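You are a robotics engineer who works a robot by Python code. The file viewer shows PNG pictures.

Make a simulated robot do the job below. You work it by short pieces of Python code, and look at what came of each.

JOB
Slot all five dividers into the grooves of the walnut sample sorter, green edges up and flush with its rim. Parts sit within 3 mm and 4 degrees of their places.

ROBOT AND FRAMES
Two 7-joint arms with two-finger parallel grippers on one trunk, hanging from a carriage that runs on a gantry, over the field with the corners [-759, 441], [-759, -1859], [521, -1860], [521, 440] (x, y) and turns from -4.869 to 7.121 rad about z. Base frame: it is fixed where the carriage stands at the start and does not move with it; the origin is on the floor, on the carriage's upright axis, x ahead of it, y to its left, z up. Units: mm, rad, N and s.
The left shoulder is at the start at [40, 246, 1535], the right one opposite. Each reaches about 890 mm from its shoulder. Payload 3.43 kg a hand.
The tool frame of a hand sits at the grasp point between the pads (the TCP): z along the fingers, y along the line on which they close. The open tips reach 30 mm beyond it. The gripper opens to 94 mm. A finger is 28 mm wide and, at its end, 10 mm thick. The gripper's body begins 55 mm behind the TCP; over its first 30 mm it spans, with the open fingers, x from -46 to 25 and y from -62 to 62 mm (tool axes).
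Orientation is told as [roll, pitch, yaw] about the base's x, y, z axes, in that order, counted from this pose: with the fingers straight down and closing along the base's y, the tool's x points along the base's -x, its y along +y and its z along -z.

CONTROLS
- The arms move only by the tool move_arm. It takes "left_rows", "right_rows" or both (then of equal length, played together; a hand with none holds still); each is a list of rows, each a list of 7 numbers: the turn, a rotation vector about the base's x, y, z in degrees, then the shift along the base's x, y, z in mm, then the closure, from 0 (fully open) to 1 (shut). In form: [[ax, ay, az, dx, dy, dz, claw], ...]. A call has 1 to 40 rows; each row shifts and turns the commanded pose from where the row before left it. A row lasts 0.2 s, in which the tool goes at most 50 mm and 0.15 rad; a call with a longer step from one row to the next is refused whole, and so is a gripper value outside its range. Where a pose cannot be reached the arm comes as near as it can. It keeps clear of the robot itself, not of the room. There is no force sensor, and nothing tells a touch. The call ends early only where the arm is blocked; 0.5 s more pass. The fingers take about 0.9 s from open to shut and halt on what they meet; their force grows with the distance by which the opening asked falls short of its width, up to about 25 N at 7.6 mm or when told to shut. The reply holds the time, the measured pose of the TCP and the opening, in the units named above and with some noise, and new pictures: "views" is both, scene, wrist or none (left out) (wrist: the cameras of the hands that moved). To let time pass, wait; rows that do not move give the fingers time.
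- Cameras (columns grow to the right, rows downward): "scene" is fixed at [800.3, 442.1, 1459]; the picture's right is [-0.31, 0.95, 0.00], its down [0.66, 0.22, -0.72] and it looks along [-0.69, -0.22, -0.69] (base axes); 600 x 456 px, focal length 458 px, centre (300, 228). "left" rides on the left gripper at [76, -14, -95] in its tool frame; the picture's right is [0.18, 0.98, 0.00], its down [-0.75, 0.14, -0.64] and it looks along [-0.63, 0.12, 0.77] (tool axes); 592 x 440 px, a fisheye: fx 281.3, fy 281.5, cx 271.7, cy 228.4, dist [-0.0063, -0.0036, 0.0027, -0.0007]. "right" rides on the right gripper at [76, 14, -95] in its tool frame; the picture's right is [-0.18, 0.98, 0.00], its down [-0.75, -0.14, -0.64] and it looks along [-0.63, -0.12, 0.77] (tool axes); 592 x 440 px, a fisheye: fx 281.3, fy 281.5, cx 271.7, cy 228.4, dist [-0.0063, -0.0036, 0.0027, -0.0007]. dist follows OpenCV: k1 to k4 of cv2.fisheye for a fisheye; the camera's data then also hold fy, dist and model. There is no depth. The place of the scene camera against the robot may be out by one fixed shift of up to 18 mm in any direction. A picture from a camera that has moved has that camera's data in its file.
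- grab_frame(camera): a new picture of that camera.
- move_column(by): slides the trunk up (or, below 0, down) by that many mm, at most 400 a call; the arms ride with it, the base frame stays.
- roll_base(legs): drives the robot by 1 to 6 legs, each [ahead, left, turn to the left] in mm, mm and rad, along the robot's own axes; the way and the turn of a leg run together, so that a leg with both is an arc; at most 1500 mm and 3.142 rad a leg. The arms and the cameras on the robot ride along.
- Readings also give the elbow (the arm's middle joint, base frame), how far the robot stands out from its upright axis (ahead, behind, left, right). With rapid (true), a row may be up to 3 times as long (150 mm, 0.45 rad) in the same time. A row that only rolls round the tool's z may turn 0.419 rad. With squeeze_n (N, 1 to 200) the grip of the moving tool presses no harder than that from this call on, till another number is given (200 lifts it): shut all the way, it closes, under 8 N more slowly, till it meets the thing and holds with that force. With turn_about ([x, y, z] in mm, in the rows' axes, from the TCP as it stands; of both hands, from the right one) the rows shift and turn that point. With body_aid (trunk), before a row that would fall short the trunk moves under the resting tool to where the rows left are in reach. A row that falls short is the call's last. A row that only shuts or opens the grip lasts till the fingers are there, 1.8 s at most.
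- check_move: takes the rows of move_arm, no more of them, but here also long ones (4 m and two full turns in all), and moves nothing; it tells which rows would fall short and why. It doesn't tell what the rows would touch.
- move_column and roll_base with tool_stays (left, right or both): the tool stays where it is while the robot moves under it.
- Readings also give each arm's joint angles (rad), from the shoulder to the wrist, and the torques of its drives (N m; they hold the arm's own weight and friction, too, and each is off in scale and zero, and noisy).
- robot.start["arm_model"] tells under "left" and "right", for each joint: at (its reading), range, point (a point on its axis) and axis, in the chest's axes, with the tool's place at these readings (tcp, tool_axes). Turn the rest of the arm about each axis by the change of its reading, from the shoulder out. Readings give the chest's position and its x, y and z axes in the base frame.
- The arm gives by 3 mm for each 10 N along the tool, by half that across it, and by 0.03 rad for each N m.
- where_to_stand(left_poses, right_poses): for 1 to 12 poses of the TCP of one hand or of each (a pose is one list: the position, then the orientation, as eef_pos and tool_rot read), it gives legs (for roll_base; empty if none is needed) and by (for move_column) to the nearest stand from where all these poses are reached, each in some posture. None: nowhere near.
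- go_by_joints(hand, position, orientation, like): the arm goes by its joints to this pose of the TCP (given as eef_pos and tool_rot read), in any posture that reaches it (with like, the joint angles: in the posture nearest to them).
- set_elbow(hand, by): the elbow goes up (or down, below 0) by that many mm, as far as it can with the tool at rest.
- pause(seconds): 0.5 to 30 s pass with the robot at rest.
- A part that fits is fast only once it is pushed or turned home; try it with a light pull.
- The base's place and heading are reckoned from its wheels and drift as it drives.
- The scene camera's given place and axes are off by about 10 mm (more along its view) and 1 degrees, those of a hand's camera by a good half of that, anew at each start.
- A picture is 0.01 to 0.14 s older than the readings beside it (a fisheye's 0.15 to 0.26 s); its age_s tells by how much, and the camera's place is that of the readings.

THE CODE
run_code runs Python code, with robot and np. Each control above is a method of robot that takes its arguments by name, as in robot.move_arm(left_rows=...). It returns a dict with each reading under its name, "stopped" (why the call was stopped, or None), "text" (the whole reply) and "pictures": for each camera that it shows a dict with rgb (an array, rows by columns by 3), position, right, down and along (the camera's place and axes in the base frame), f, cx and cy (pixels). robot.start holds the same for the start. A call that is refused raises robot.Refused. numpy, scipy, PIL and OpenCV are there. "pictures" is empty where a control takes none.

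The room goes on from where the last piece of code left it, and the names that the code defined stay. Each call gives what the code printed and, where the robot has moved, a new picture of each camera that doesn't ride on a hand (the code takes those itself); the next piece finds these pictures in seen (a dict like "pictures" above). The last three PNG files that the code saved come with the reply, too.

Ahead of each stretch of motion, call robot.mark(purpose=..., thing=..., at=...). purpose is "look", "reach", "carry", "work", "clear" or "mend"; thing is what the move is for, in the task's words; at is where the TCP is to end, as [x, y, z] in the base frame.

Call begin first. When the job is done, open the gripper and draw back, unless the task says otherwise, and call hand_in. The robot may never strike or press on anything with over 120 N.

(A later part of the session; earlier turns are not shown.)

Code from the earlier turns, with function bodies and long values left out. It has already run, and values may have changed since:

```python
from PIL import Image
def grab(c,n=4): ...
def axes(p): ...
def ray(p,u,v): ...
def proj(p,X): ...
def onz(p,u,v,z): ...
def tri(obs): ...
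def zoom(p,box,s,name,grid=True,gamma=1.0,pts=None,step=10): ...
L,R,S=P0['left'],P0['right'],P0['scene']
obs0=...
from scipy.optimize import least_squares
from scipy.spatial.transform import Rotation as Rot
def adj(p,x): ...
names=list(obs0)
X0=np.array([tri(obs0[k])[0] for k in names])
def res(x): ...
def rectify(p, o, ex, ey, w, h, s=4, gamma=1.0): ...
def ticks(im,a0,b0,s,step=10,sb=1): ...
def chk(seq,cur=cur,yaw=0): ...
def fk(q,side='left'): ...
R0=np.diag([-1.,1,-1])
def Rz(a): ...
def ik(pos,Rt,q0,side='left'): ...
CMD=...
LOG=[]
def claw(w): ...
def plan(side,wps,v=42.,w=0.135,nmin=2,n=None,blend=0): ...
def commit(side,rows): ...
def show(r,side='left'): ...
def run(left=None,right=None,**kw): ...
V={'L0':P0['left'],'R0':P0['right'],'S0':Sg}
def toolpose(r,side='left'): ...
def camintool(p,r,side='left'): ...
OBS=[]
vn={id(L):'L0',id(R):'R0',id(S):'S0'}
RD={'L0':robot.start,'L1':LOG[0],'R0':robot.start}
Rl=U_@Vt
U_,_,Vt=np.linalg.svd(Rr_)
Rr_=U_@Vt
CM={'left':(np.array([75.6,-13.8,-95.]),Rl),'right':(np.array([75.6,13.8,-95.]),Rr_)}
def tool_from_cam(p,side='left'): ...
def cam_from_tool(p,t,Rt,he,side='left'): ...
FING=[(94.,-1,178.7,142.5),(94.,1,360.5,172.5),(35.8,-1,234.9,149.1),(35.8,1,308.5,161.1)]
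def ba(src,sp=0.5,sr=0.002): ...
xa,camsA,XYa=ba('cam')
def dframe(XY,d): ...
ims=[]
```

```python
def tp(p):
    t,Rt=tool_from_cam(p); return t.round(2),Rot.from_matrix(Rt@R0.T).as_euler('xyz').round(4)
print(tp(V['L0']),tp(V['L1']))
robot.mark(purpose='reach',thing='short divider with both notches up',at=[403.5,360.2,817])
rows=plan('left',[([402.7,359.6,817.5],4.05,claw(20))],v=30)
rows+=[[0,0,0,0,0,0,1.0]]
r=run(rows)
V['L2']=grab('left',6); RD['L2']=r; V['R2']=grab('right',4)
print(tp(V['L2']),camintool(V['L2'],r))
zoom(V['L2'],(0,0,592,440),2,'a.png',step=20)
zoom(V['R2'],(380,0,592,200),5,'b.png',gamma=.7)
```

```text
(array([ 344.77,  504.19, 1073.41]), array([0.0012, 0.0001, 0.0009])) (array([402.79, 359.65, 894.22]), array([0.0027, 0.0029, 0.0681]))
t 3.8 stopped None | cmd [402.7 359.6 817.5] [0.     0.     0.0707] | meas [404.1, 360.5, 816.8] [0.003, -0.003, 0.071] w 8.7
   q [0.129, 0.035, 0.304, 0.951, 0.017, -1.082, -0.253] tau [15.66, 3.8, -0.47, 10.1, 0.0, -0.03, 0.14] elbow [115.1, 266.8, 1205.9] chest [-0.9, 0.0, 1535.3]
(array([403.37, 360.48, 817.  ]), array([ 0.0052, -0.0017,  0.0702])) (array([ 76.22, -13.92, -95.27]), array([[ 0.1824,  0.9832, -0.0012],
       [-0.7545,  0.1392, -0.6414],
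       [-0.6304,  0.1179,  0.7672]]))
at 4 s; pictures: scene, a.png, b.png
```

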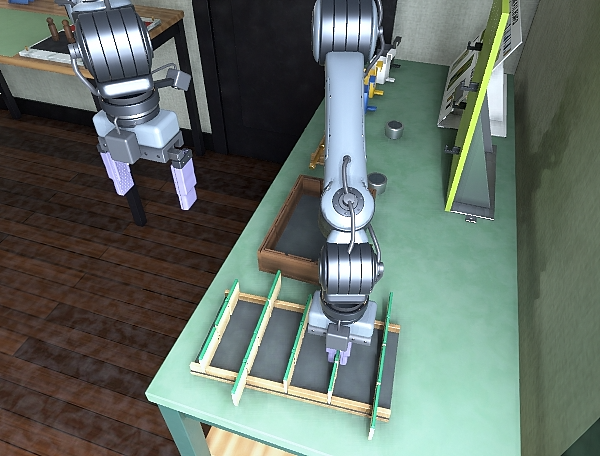

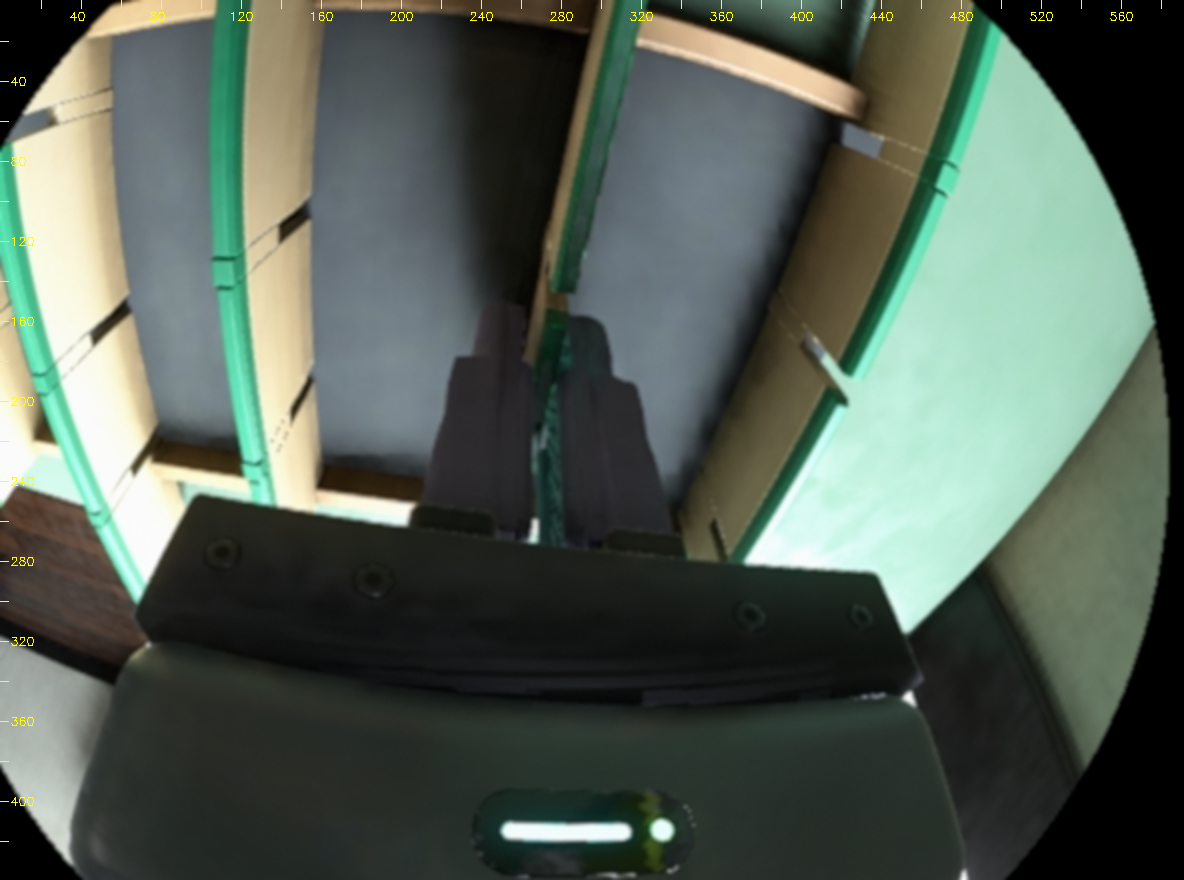

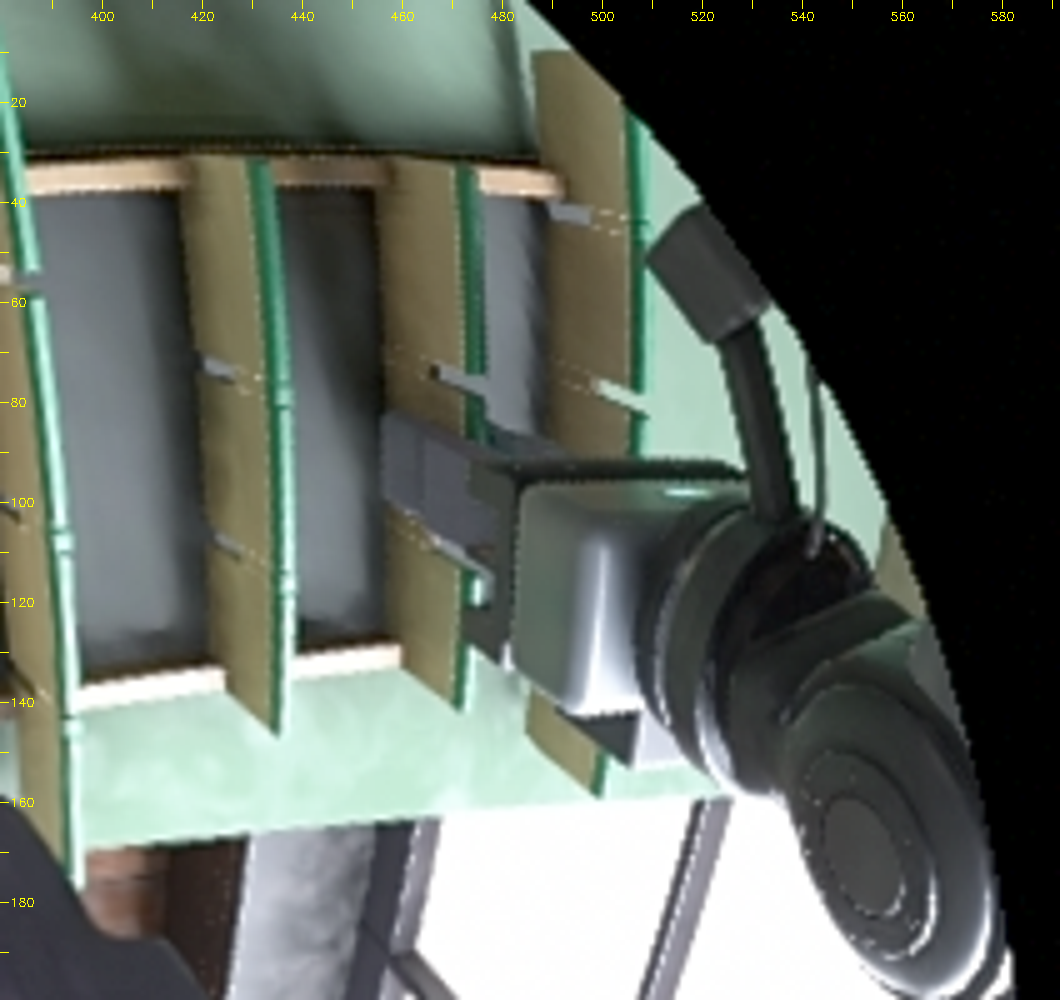

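```python
V['L2']=grab('left',6); print(tp(V['L2']))
zoom(V['L2'],(0,0,200,290),4,'a.png'); zoom(V['L2'],(200,0,360,290),4,'b.png',gamma=0.7); zoom(V['L2'],(350,0,520,290),4,'c.png')
```

```text
(array([403.37, 360.48, 817.  ]), array([ 0.0052, -0.0017,  0.0702]))
at 4 s; pictures: a.png, b.png, c.png
```

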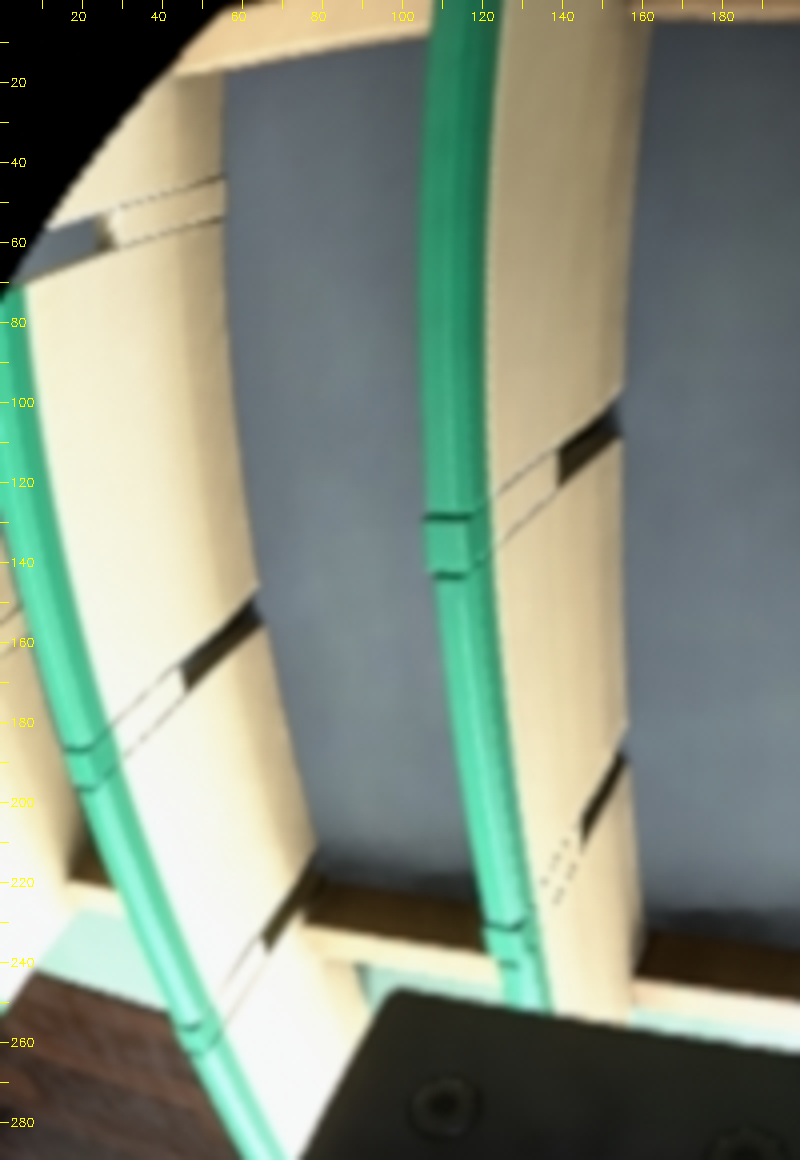

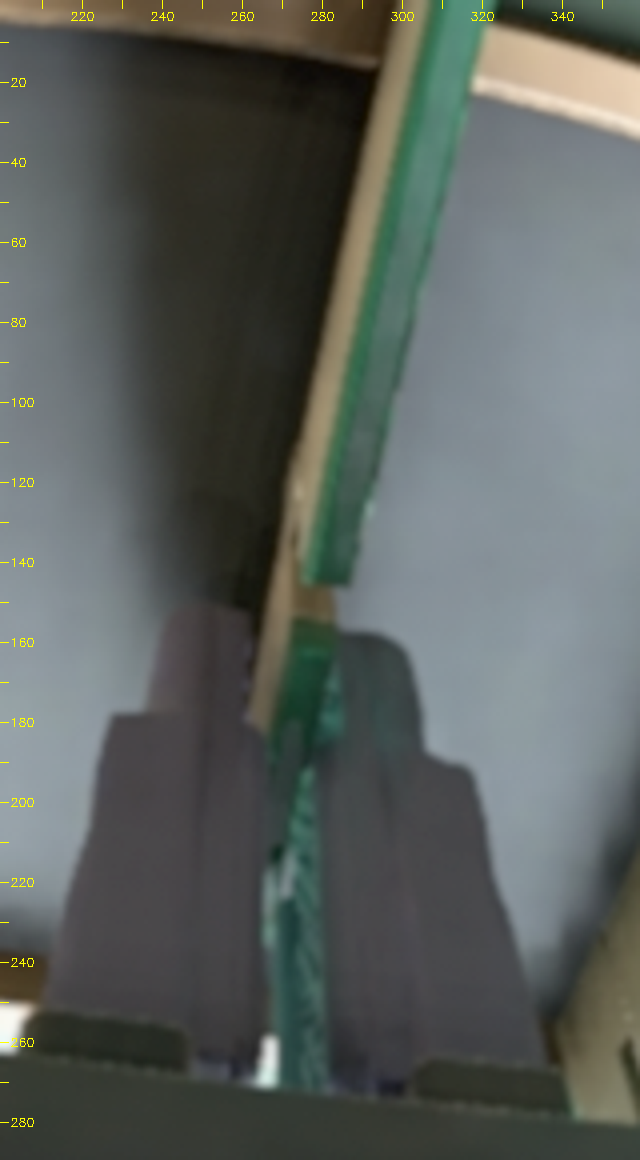

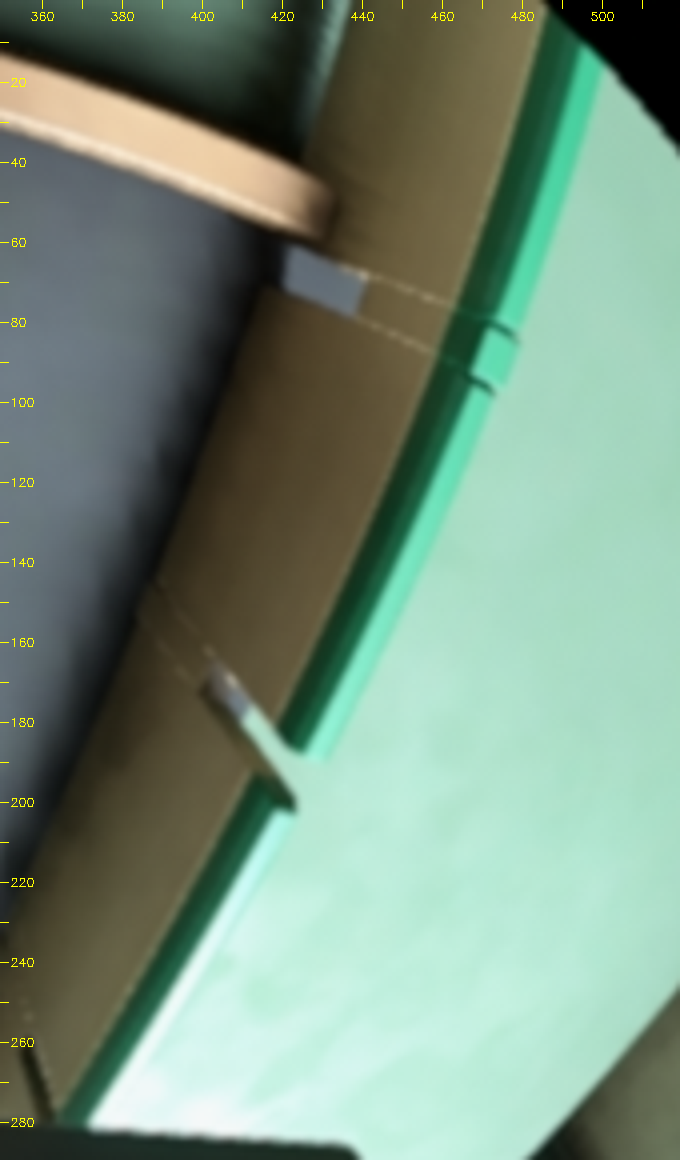

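```python
r=robot.pause(seconds=0.5); show(r)
V['L2b']=grab('left',6); RD['L2b']=r; print(tp(V['L2b']),camintool(V['L2b'],r))
zoom(V['L2b'],(200,0,360,290),4,'b.png',gamma=0.7)
```

```text
t 4.3 stopped None | cmd [402.7 359.6 817.5] [0.     0.     0.0707] | meas [404.0, 360.6, 816.8] [0.003, -0.003, 0.071] w 8.6
   q [0.129, 0.035, 0.304, 0.951, 0.017, -1.082, -0.253] tau [15.48, 3.51, -0.5, 10.17, 0.05, -0.04, 0.13] elbow [115.1, 266.8, 1205.9] chest [-0.9, 0.0, 1535.3]
(array([403.37, 360.58, 817.  ]), array([ 0.0053, -0.0017,  0.0702])) (array([ 76.12, -13.93, -95.27]), array([[ 0.1824,  0.9832, -0.0013],
       [-0.7545,  0.1392, -0.6413],
       [-0.6304,  0.1179,  0.7673]]))
at 4 s; pictures: scene, b.png
```

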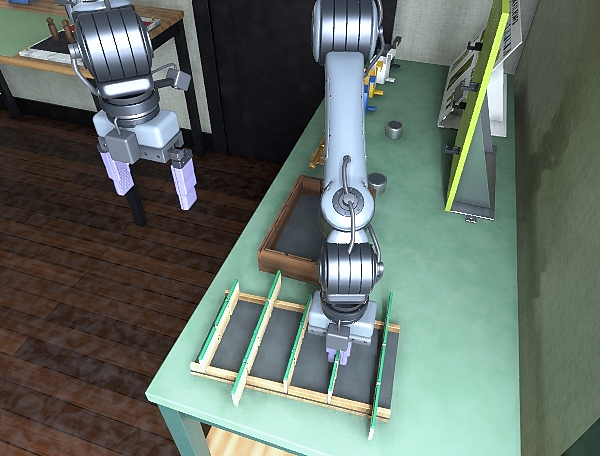

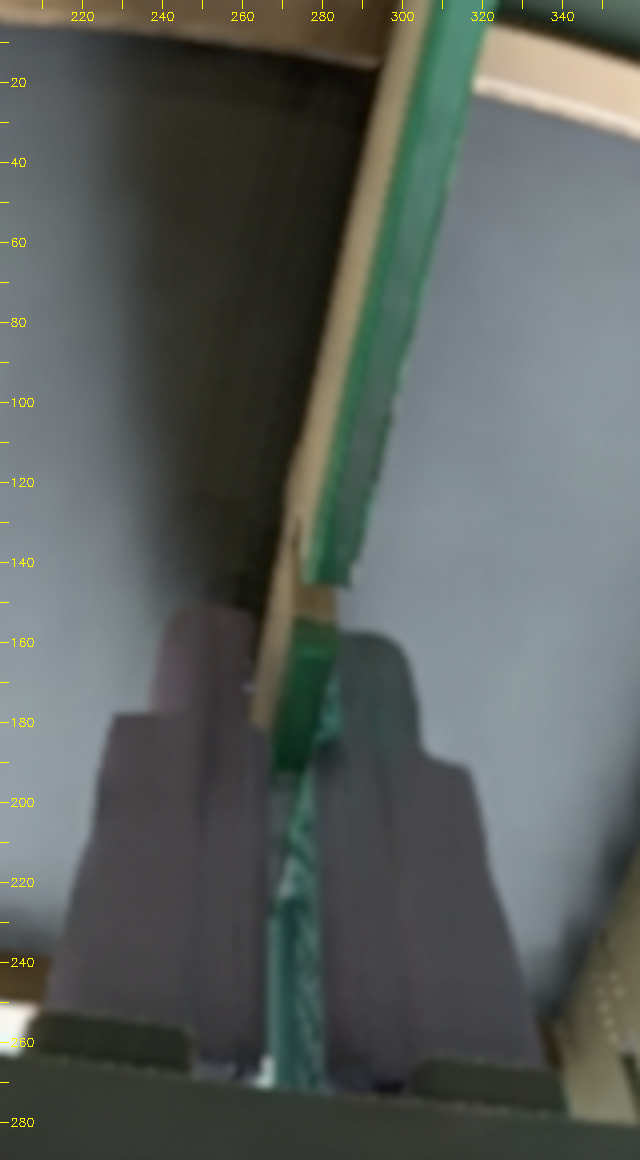

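```python
HE=xa[:6].copy()
def toolcam(p,he=None): return cam_from_tool(p,np.zeros(3),np.eye(3),HE if he is None else he)
ims=[]
for k in ['L1','L2b']:
    ct=toolcam(V[k])
    im=rectify(ct,[14,-45,40],[0,1,0],[0,0,-1],90,90,8,0.55); ims.append(ticks(im,-45,40,8,step=5,sb=-1))
Image.fromarray(np.hstack(ims)).save('a.png')
ct=toolcam(V['L2b'])
im=rectify(ct,[95,-20,1.7],[0,1,0],[-1,0,0],40,130,8,0.6); Image.fromarray(ticks(im,-20,95,8,step=5,sb=-1)).save('b.png')
V['S2']=grab('scene',8); zoom(V['S2'],(305,310,375,410),12,'c.png')
```

```text
at 4 s; pictures: a.png, b.png, c.png
```

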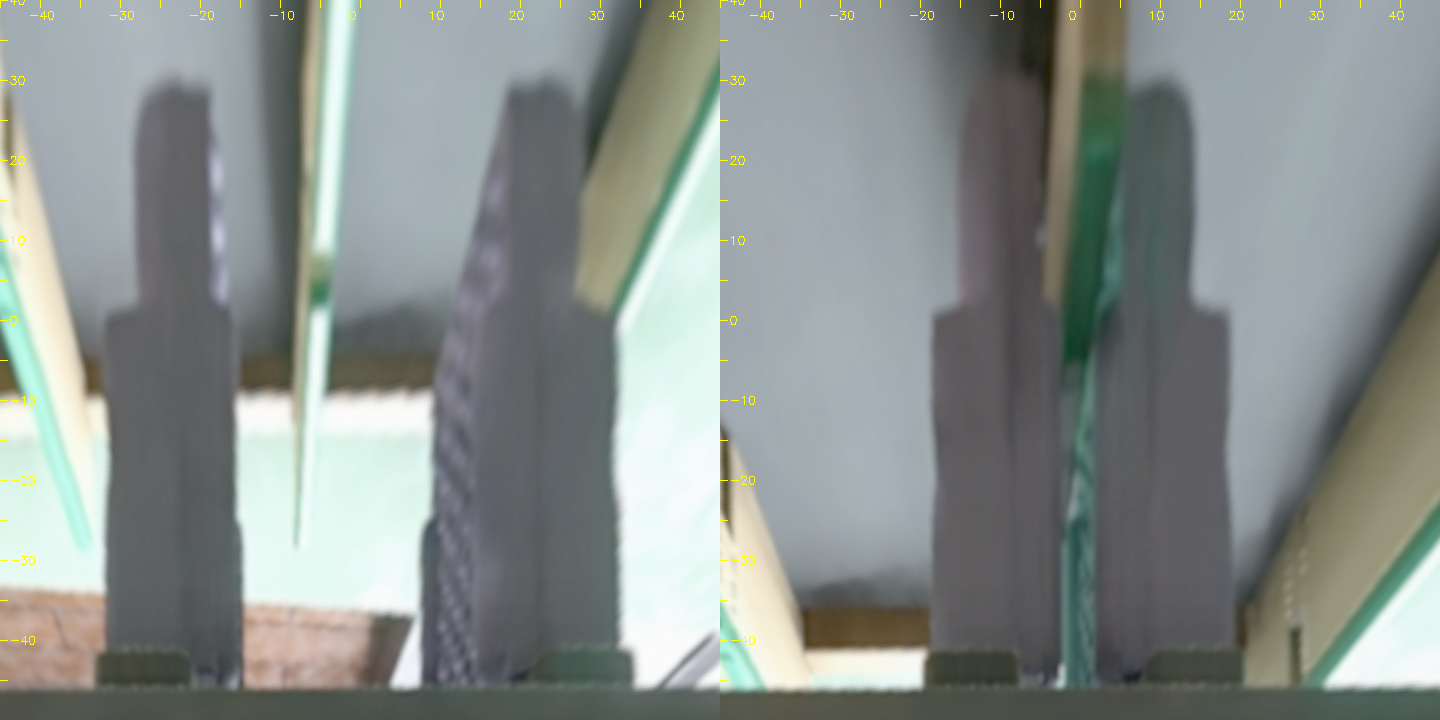

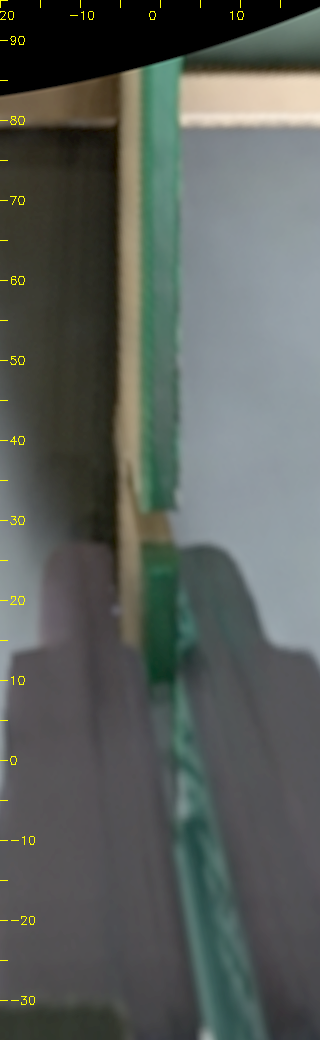

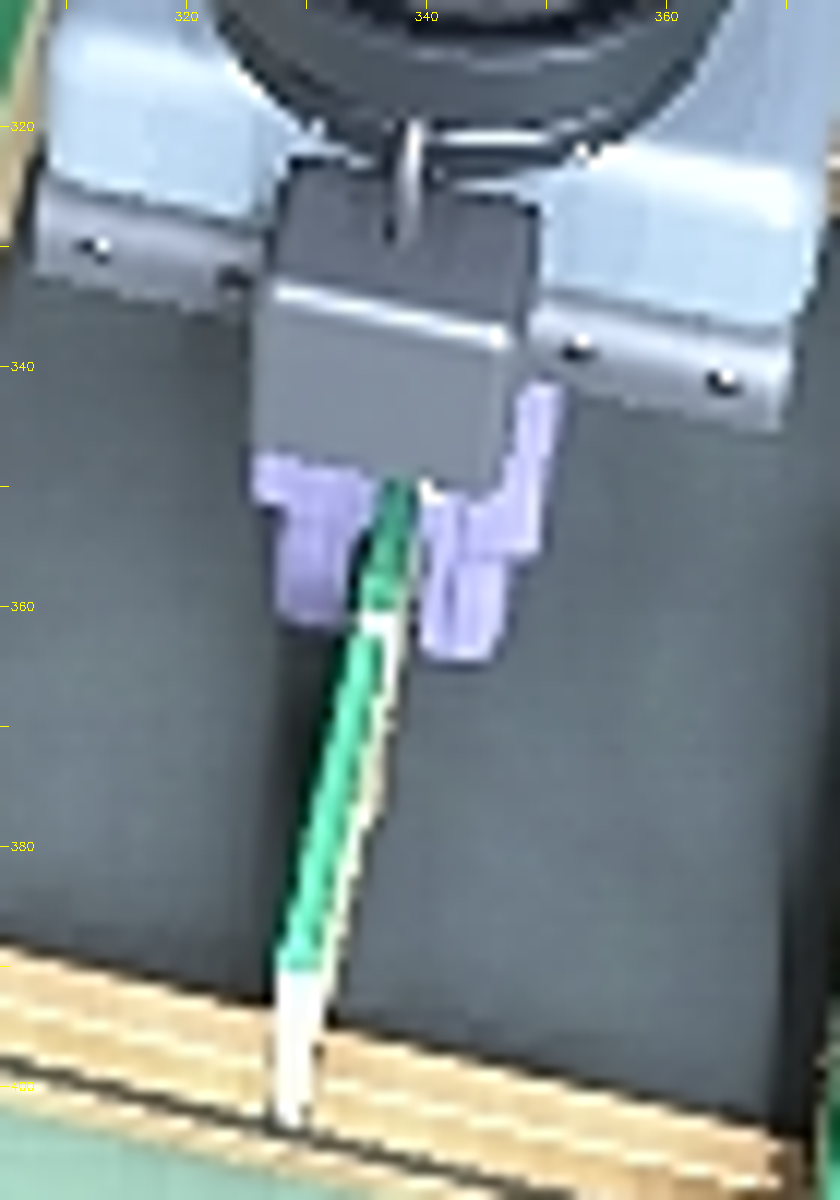

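```python
robot.mark(purpose='mend',thing='short divider with both notches up',at=[403.5,360.3,825])
rows=[[0,0,0,0,0,0,claw(15)],[0,0,0,0,0,8,claw(15)],[0,0,0,0,0,0,1.0]]
r=run(rows)
V['L3']=grab('left',6); RD['L3']=r; print(tp(V['L3']),camintool(V['L3'],r))
ct=toolcam(V['L3'])
im=rectify(ct,[14,-45,40],[0,1,0],[0,0,-1],90,90,8,0.55); Image.fromarray(ticks(im,-45,40,8,step=5,sb=-1)).save('a.png')
im=rectify(ct,[95,-20,9.7],[0,1,0],[-1,0,0],40,130,8,0.6); Image.fromarray(ticks(im,-20,95,8,step=5,sb=-1)).save('b.png')
```

```text
t 6.0 stopped None | cmd [402.7 359.6 825.5] [0.     0.     0.0707] | meas [402.9, 360.3, 825.4] [0.003, -0.003, 0.071] w 4.2
   q [0.11, 0.03, 0.304, 1.002, 0.017, -1.112, -0.251] tau [15.42, 3.14, -0.56, 10.03, 0.05, -0.04, 0.16] elbow [107.0, 263.9, 1199.2] chest [-0.9, 0.0, 1535.3]
(array([404.35, 361.24, 824.7 ]), array([ 0.0055, -0.0016,  0.0708])) (array([ 73.96, -13.18, -94.36]), array([[ 0.183 ,  0.9831, -0.0015],
       [-0.7545,  0.1395, -0.6413],
       [-0.6303,  0.1185,  0.7673]]))
at 6 s; pictures: scene, a.png, b.png
```

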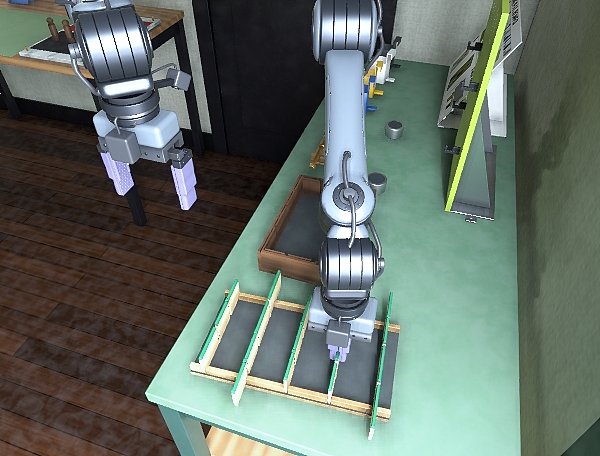

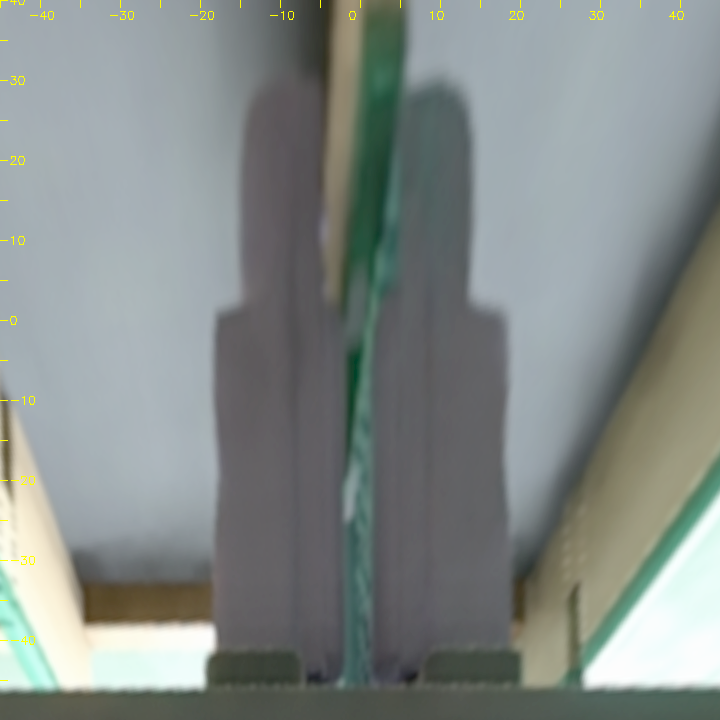

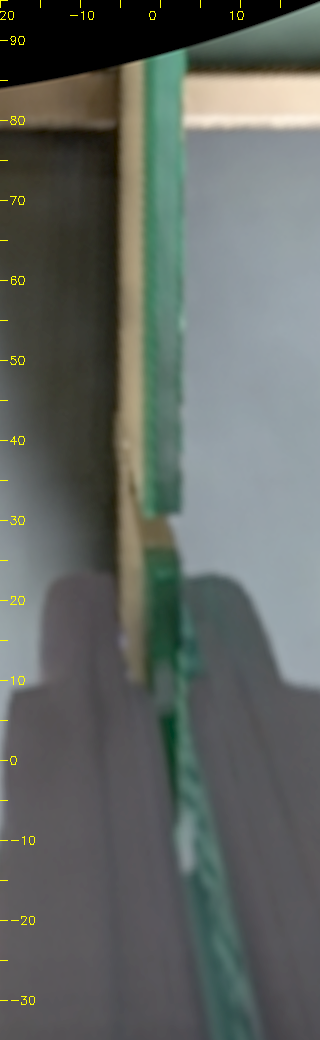

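```python
def Rx(a): return Rot.from_rotvec([a,0,0]).as_matrix()
def Ry(a): return Rot.from_rotvec([0,a,0]).as_matrix()
c=CMD['left']['p']
lrows=plan('left',[([c[0],c[1],895],4.05,1.0),([90,262,935],-90.3,1.0)],blend=12)
Rr=Rx(np.radians(15))@Rz(np.radians(90))
rrows=plan('right',[([250,-10,1030],Rx(np.radians(7))@Rz(np.radians(45)),0.0),([125,25,925],Rr,0.0)],n=len(lrows),blend=40)
print(len(lrows)); print(np.round(lrows,1)); print(np.round(rrows,1))
print(robot.check_move(left_rows=lrows,right_rows=rrows)['text'])
```

```text
16
[[  0.    0.    0.   -0.    0.   19.8   1. ]
 [  0.    0.    0.   -1.5  -0.5  37.3   1. ]
 [  0.    0.   -5.5 -16.6  -5.2  14.6   1. ]
 [  0.    0.   -7.3 -24.2  -7.6   3.1   1. ]
 [  0.    0.   -7.3 -24.2  -7.6   3.1   1. ]
 [  0.    0.   -7.3 -24.2  -7.6   3.1   1. ]
 [  0.    0.   -7.3 -24.2  -7.6   3.1   1. ]
 [  0.    0.   -7.3 -24.2  -7.6   3.1   1. ]
 [  0.    0.   -7.3 -24.2  -7.6   3.1   1. ]
 [  0.    0.   -7.3 -24.2  -7.6   3.1   1. ]
 [  0.    0.   -7.3 -24.2  -7.6   3.1   1. ]
 [  0.    0.   -7.3 -24.2  -7.6   3.1   1. ]
 [  0.    0.   -7.3 -24.2  -7.6   3.1   1. ]
 [  0.    0.   -7.3 -24.2  -7.6   3.1   1. ]
 [  0.    0.   -5.9 -19.4  -6.1   2.5   1. ]
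 [  0.    0.   -2.6  -8.5  -2.6   1.1   1. ]]
[[  0.5  -0.2   3.1  -9.3  -5.4  -2.7   0. ]
 [  0.9  -0.4   6.2 -18.6 -10.9  -5.5   0. ]
 [  0.9  -0.4   6.2 -18.6 -10.9  -5.5   0. ]
 [  0.9  -0.4   6.2 -18.6 -10.9  -5.5   0. ]
 [  0.9  -0.4   6.2 -18.6 -10.9  -5.5   0. ]
 [  0.9  -0.4   6.2 -18.5 -10.   -5.9   0. ]
 [  0.9  -0.4   6.2 -18.2  -7.1  -7.6   0. ]
 [  0.9  -0.5   6.1 -17.9  -4.   -9.4   0. ]
 [  1.   -1.2   6.  -17.6  -0.9 -11.1   0. ]
 [  1.   -1.2   6.  -17.3   2.2 -12.8   0. ]
 [  1.   -1.2   6.  -17.    4.6 -14.2   0. ]
 [  1.   -1.2   6.  -17.    4.8 -14.3   0. ]
 [  1.   -1.2   6.  -17.    4.8 -14.3   0. ]
 [  1.   -1.2   6.  -17.    4.8 -14.3   0. ]
 [  0.8  -0.9   4.8 -13.6   3.8 -11.4   0. ]
 [  0.4  -0.4   2.1  -5.9   1.7  -5.    0. ]]
every row is in reach
at 6 s; pictures: scene
```

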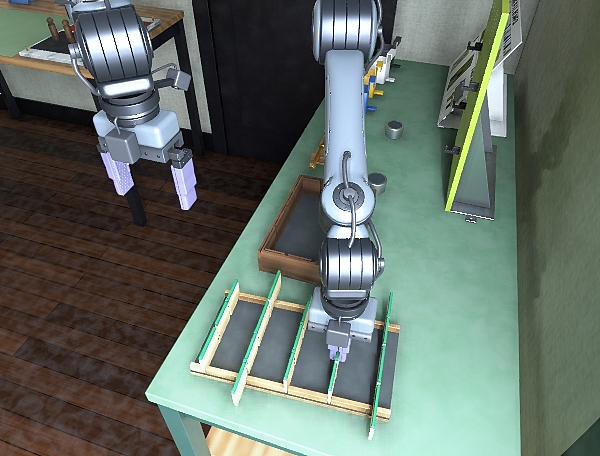

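```python
Sc=camsA['S0']
print('panel foot',onz(Sc,447,210,770),onz(Sc,493,220,760),onz(Sc,437,125,760))
for uv in [(505,15),(497,0),(470,110)]:
    d=ray(Sc,*uv)
    print(uv,[ (Sc['position']+d*(xx-Sc['position'][0])/d[0]).round() for xx in (60,0,-60,-300)])
print('tin',onz(Sc,376,180,790),'rods',onz(Sc,320,168,790))
zoom(V['S2'],(400,0,560,240),4,'a.png')
```

```text
panel foot [-41.07111711 498.85295511 770.        ] [-50.96776289 601.51357793 760.        ] [-418.10490581  437.56564552  760.        ]
(505, 15) [array([  60.,  490., 1228.]), array([   0.,  495., 1209.]), array([ -60.,  501., 1190.]), array([-300.,  521., 1112.])]
(497, 0) [array([  60.,  474., 1247.]), array([   0.,  478., 1229.]), array([ -60.,  482., 1211.]), array([-300.,  497., 1140.])]
(470, 110) [array([  60.,  480., 1075.]), array([   0.,  484., 1043.]), array([ -60.,  488., 1012.]), array([-300.,  506.,  884.])]
tin [-73.36328791 326.33759369 790.        ] rods [-77.36395595 186.32208168 790.        ]
at 6 s; pictures: a.png
```

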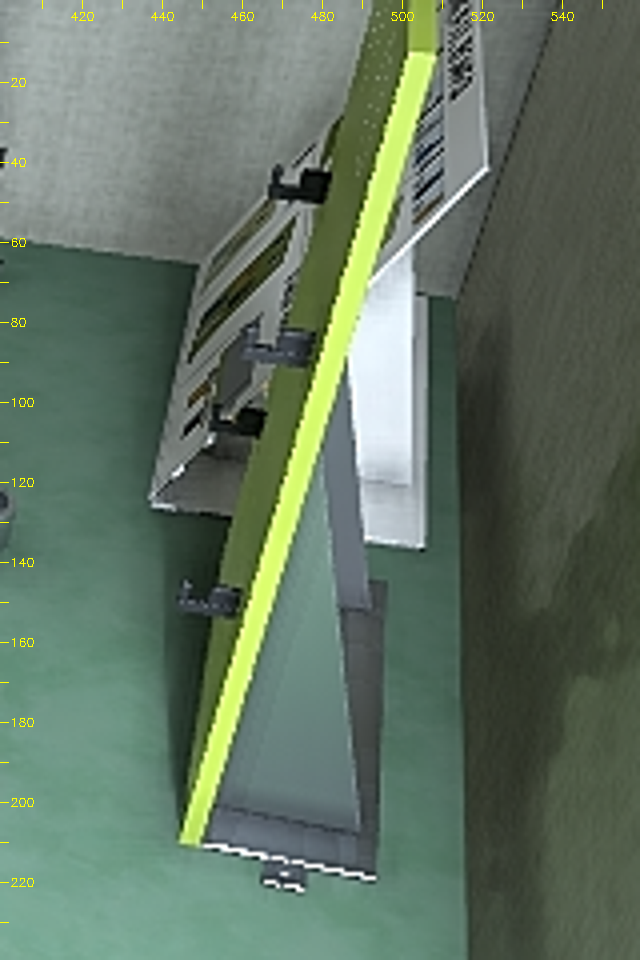

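```python
def lifted(wps,blend=12,pre=(5,13)):
    c=CMD['left']; keep=c['p'].copy(); rows=[[0,0,0,0,0,float(d),c['c']] for d in pre]
    c['p']=keep+[0,0,sum(pre)]; rows+=plan('left',wps,blend=blend); c['p']=keep; return rows
c=CMD['left']['p']
lrows=lifted([([c[0],c[1],897],4.05,1.0),([90,262,935],-90.3,1.0)])
rrows=plan('right',[([250,-10,1030],Rx(np.radians(7))@Rz(np.radians(45)),0.0),([125,25,925],Rr,0.0)],n=len(lrows),blend=40)
robot.mark(purpose='carry',thing='short divider with both notches up',at=[50,237,825])
r=run(lrows,rrows)
V['L4']=grab('left',6); RD['L4']=r; V['R4']=grab('right',6); RD['R4']=r; V['S4']=grab('scene',6)
print(tp(V['L4']))
zoom(V['L4'],(0,0,592,440),2,'a.png',step=20,gamma=0.8); zoom(V['R4'],(0,0,592,440),2,'b.png',step=20,gamma=0.8)
```

```text
t 9.9 stopped None | cmd [ 90. 262. 935.] [ 0.     0.    -1.576] | meas [89.4, 262.2, 935.3] [-0.006, 0.002, -1.574] w 4.1
   q [-0.927, 0.36, -0.098, 2.058, -0.284, -1.077, -0.974] tau [-7.37, 2.52, 0.59, 9.66, -0.06, -0.15, 0.24] elbow [-196.6, 361.9, 1320.6] chest [-0.9, 0.0, 1535.5]
t 9.9 stopped None | cmd [125.  25. 925.] [ 0.     -0.2618  1.5708] | meas [125.3, 25.4, 924.7] [0.001, -0.26, 1.571] w 93.8
   q [-0.138, 0.387, -1.131, 1.777, -0.316, -1.11, -0.101] tau [1.58, -1.7, 0.1, 8.52, -0.16, 0.21, 0.01] elbow [8.2, -348.9, 1211.1] chest [-0.9, 0.0, 1535.5]
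(array([ 89.51, 264.52, 934.33]), array([-0.0027,  0.0017, -1.5738]))
at 10 s; pictures: scene, a.png, b.png
```

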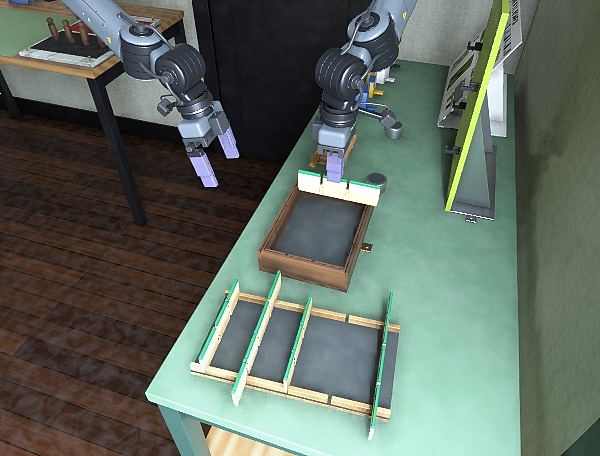

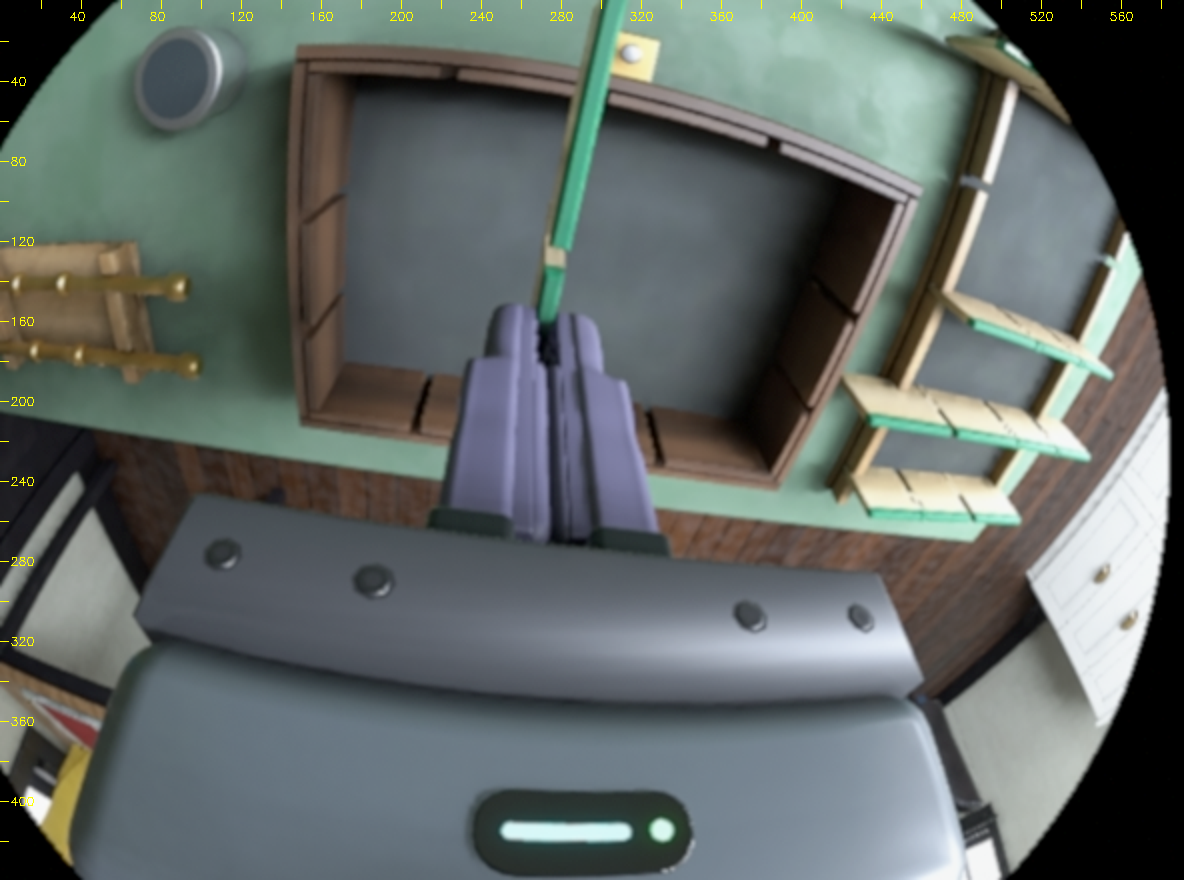

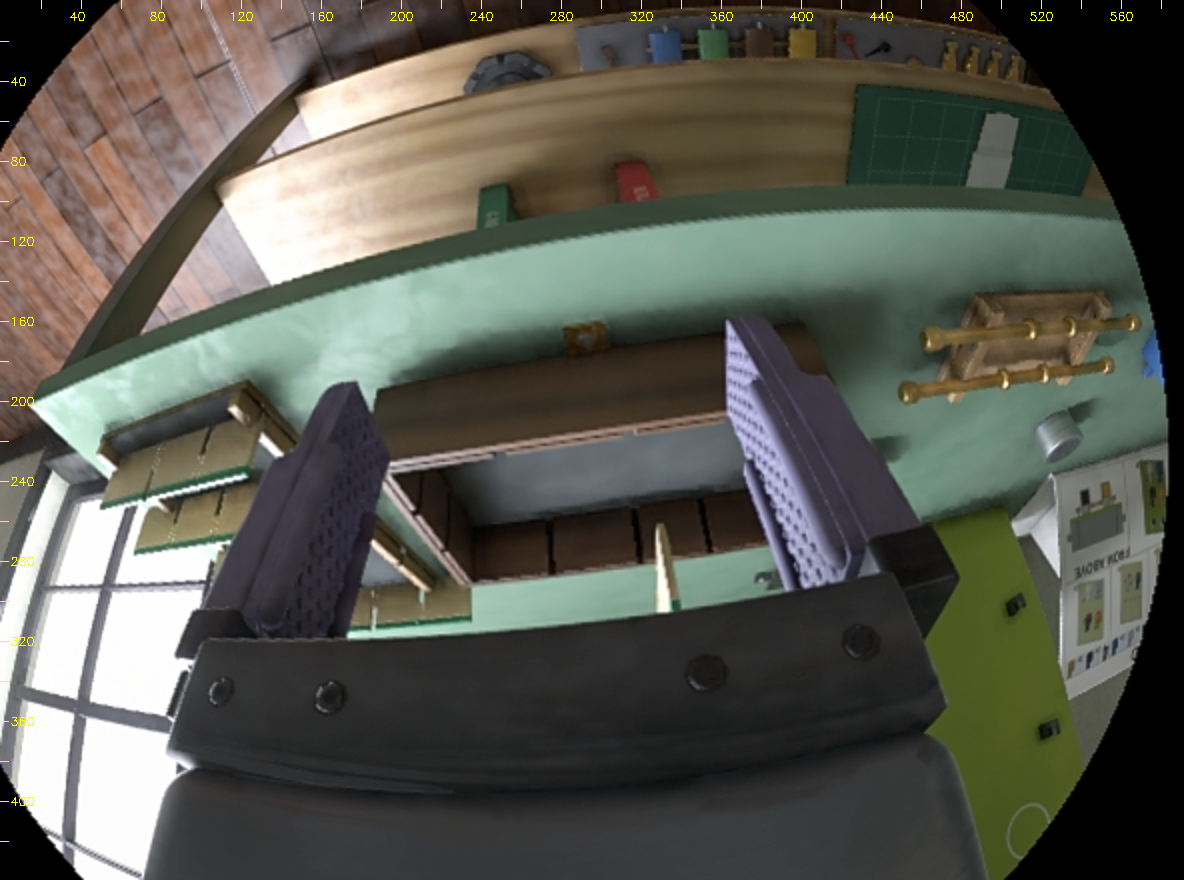

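```python
def lcam(k,he=None):
    t1,R1_=tool_from_cam(V[k]); t2,R2_=toolpose(RD[k])
    Rm=Rot.from_matrix([R1_,R2_]).mean().as_matrix()
    return cam_from_tool(V[k],(t1+t2)/2,Rm,HE if he is None else he)
c4=lcam('L4')
im=rectify(c4,[-25,345,814],[1,0,0],[0,-1,0],290,205,5,0.65)
Image.fromarray(ticks(im,-25,345,5,sb=-1)).save('a.png')
zoom(V['L4'],(135,10,300,230),6,'b.png',gamma=0.65); zoom(V['L4'],(290,30,480,255),6,'c.png',gamma=0.65)
```

```text
at 10 s; pictures: a.png, b.png, c.png
```

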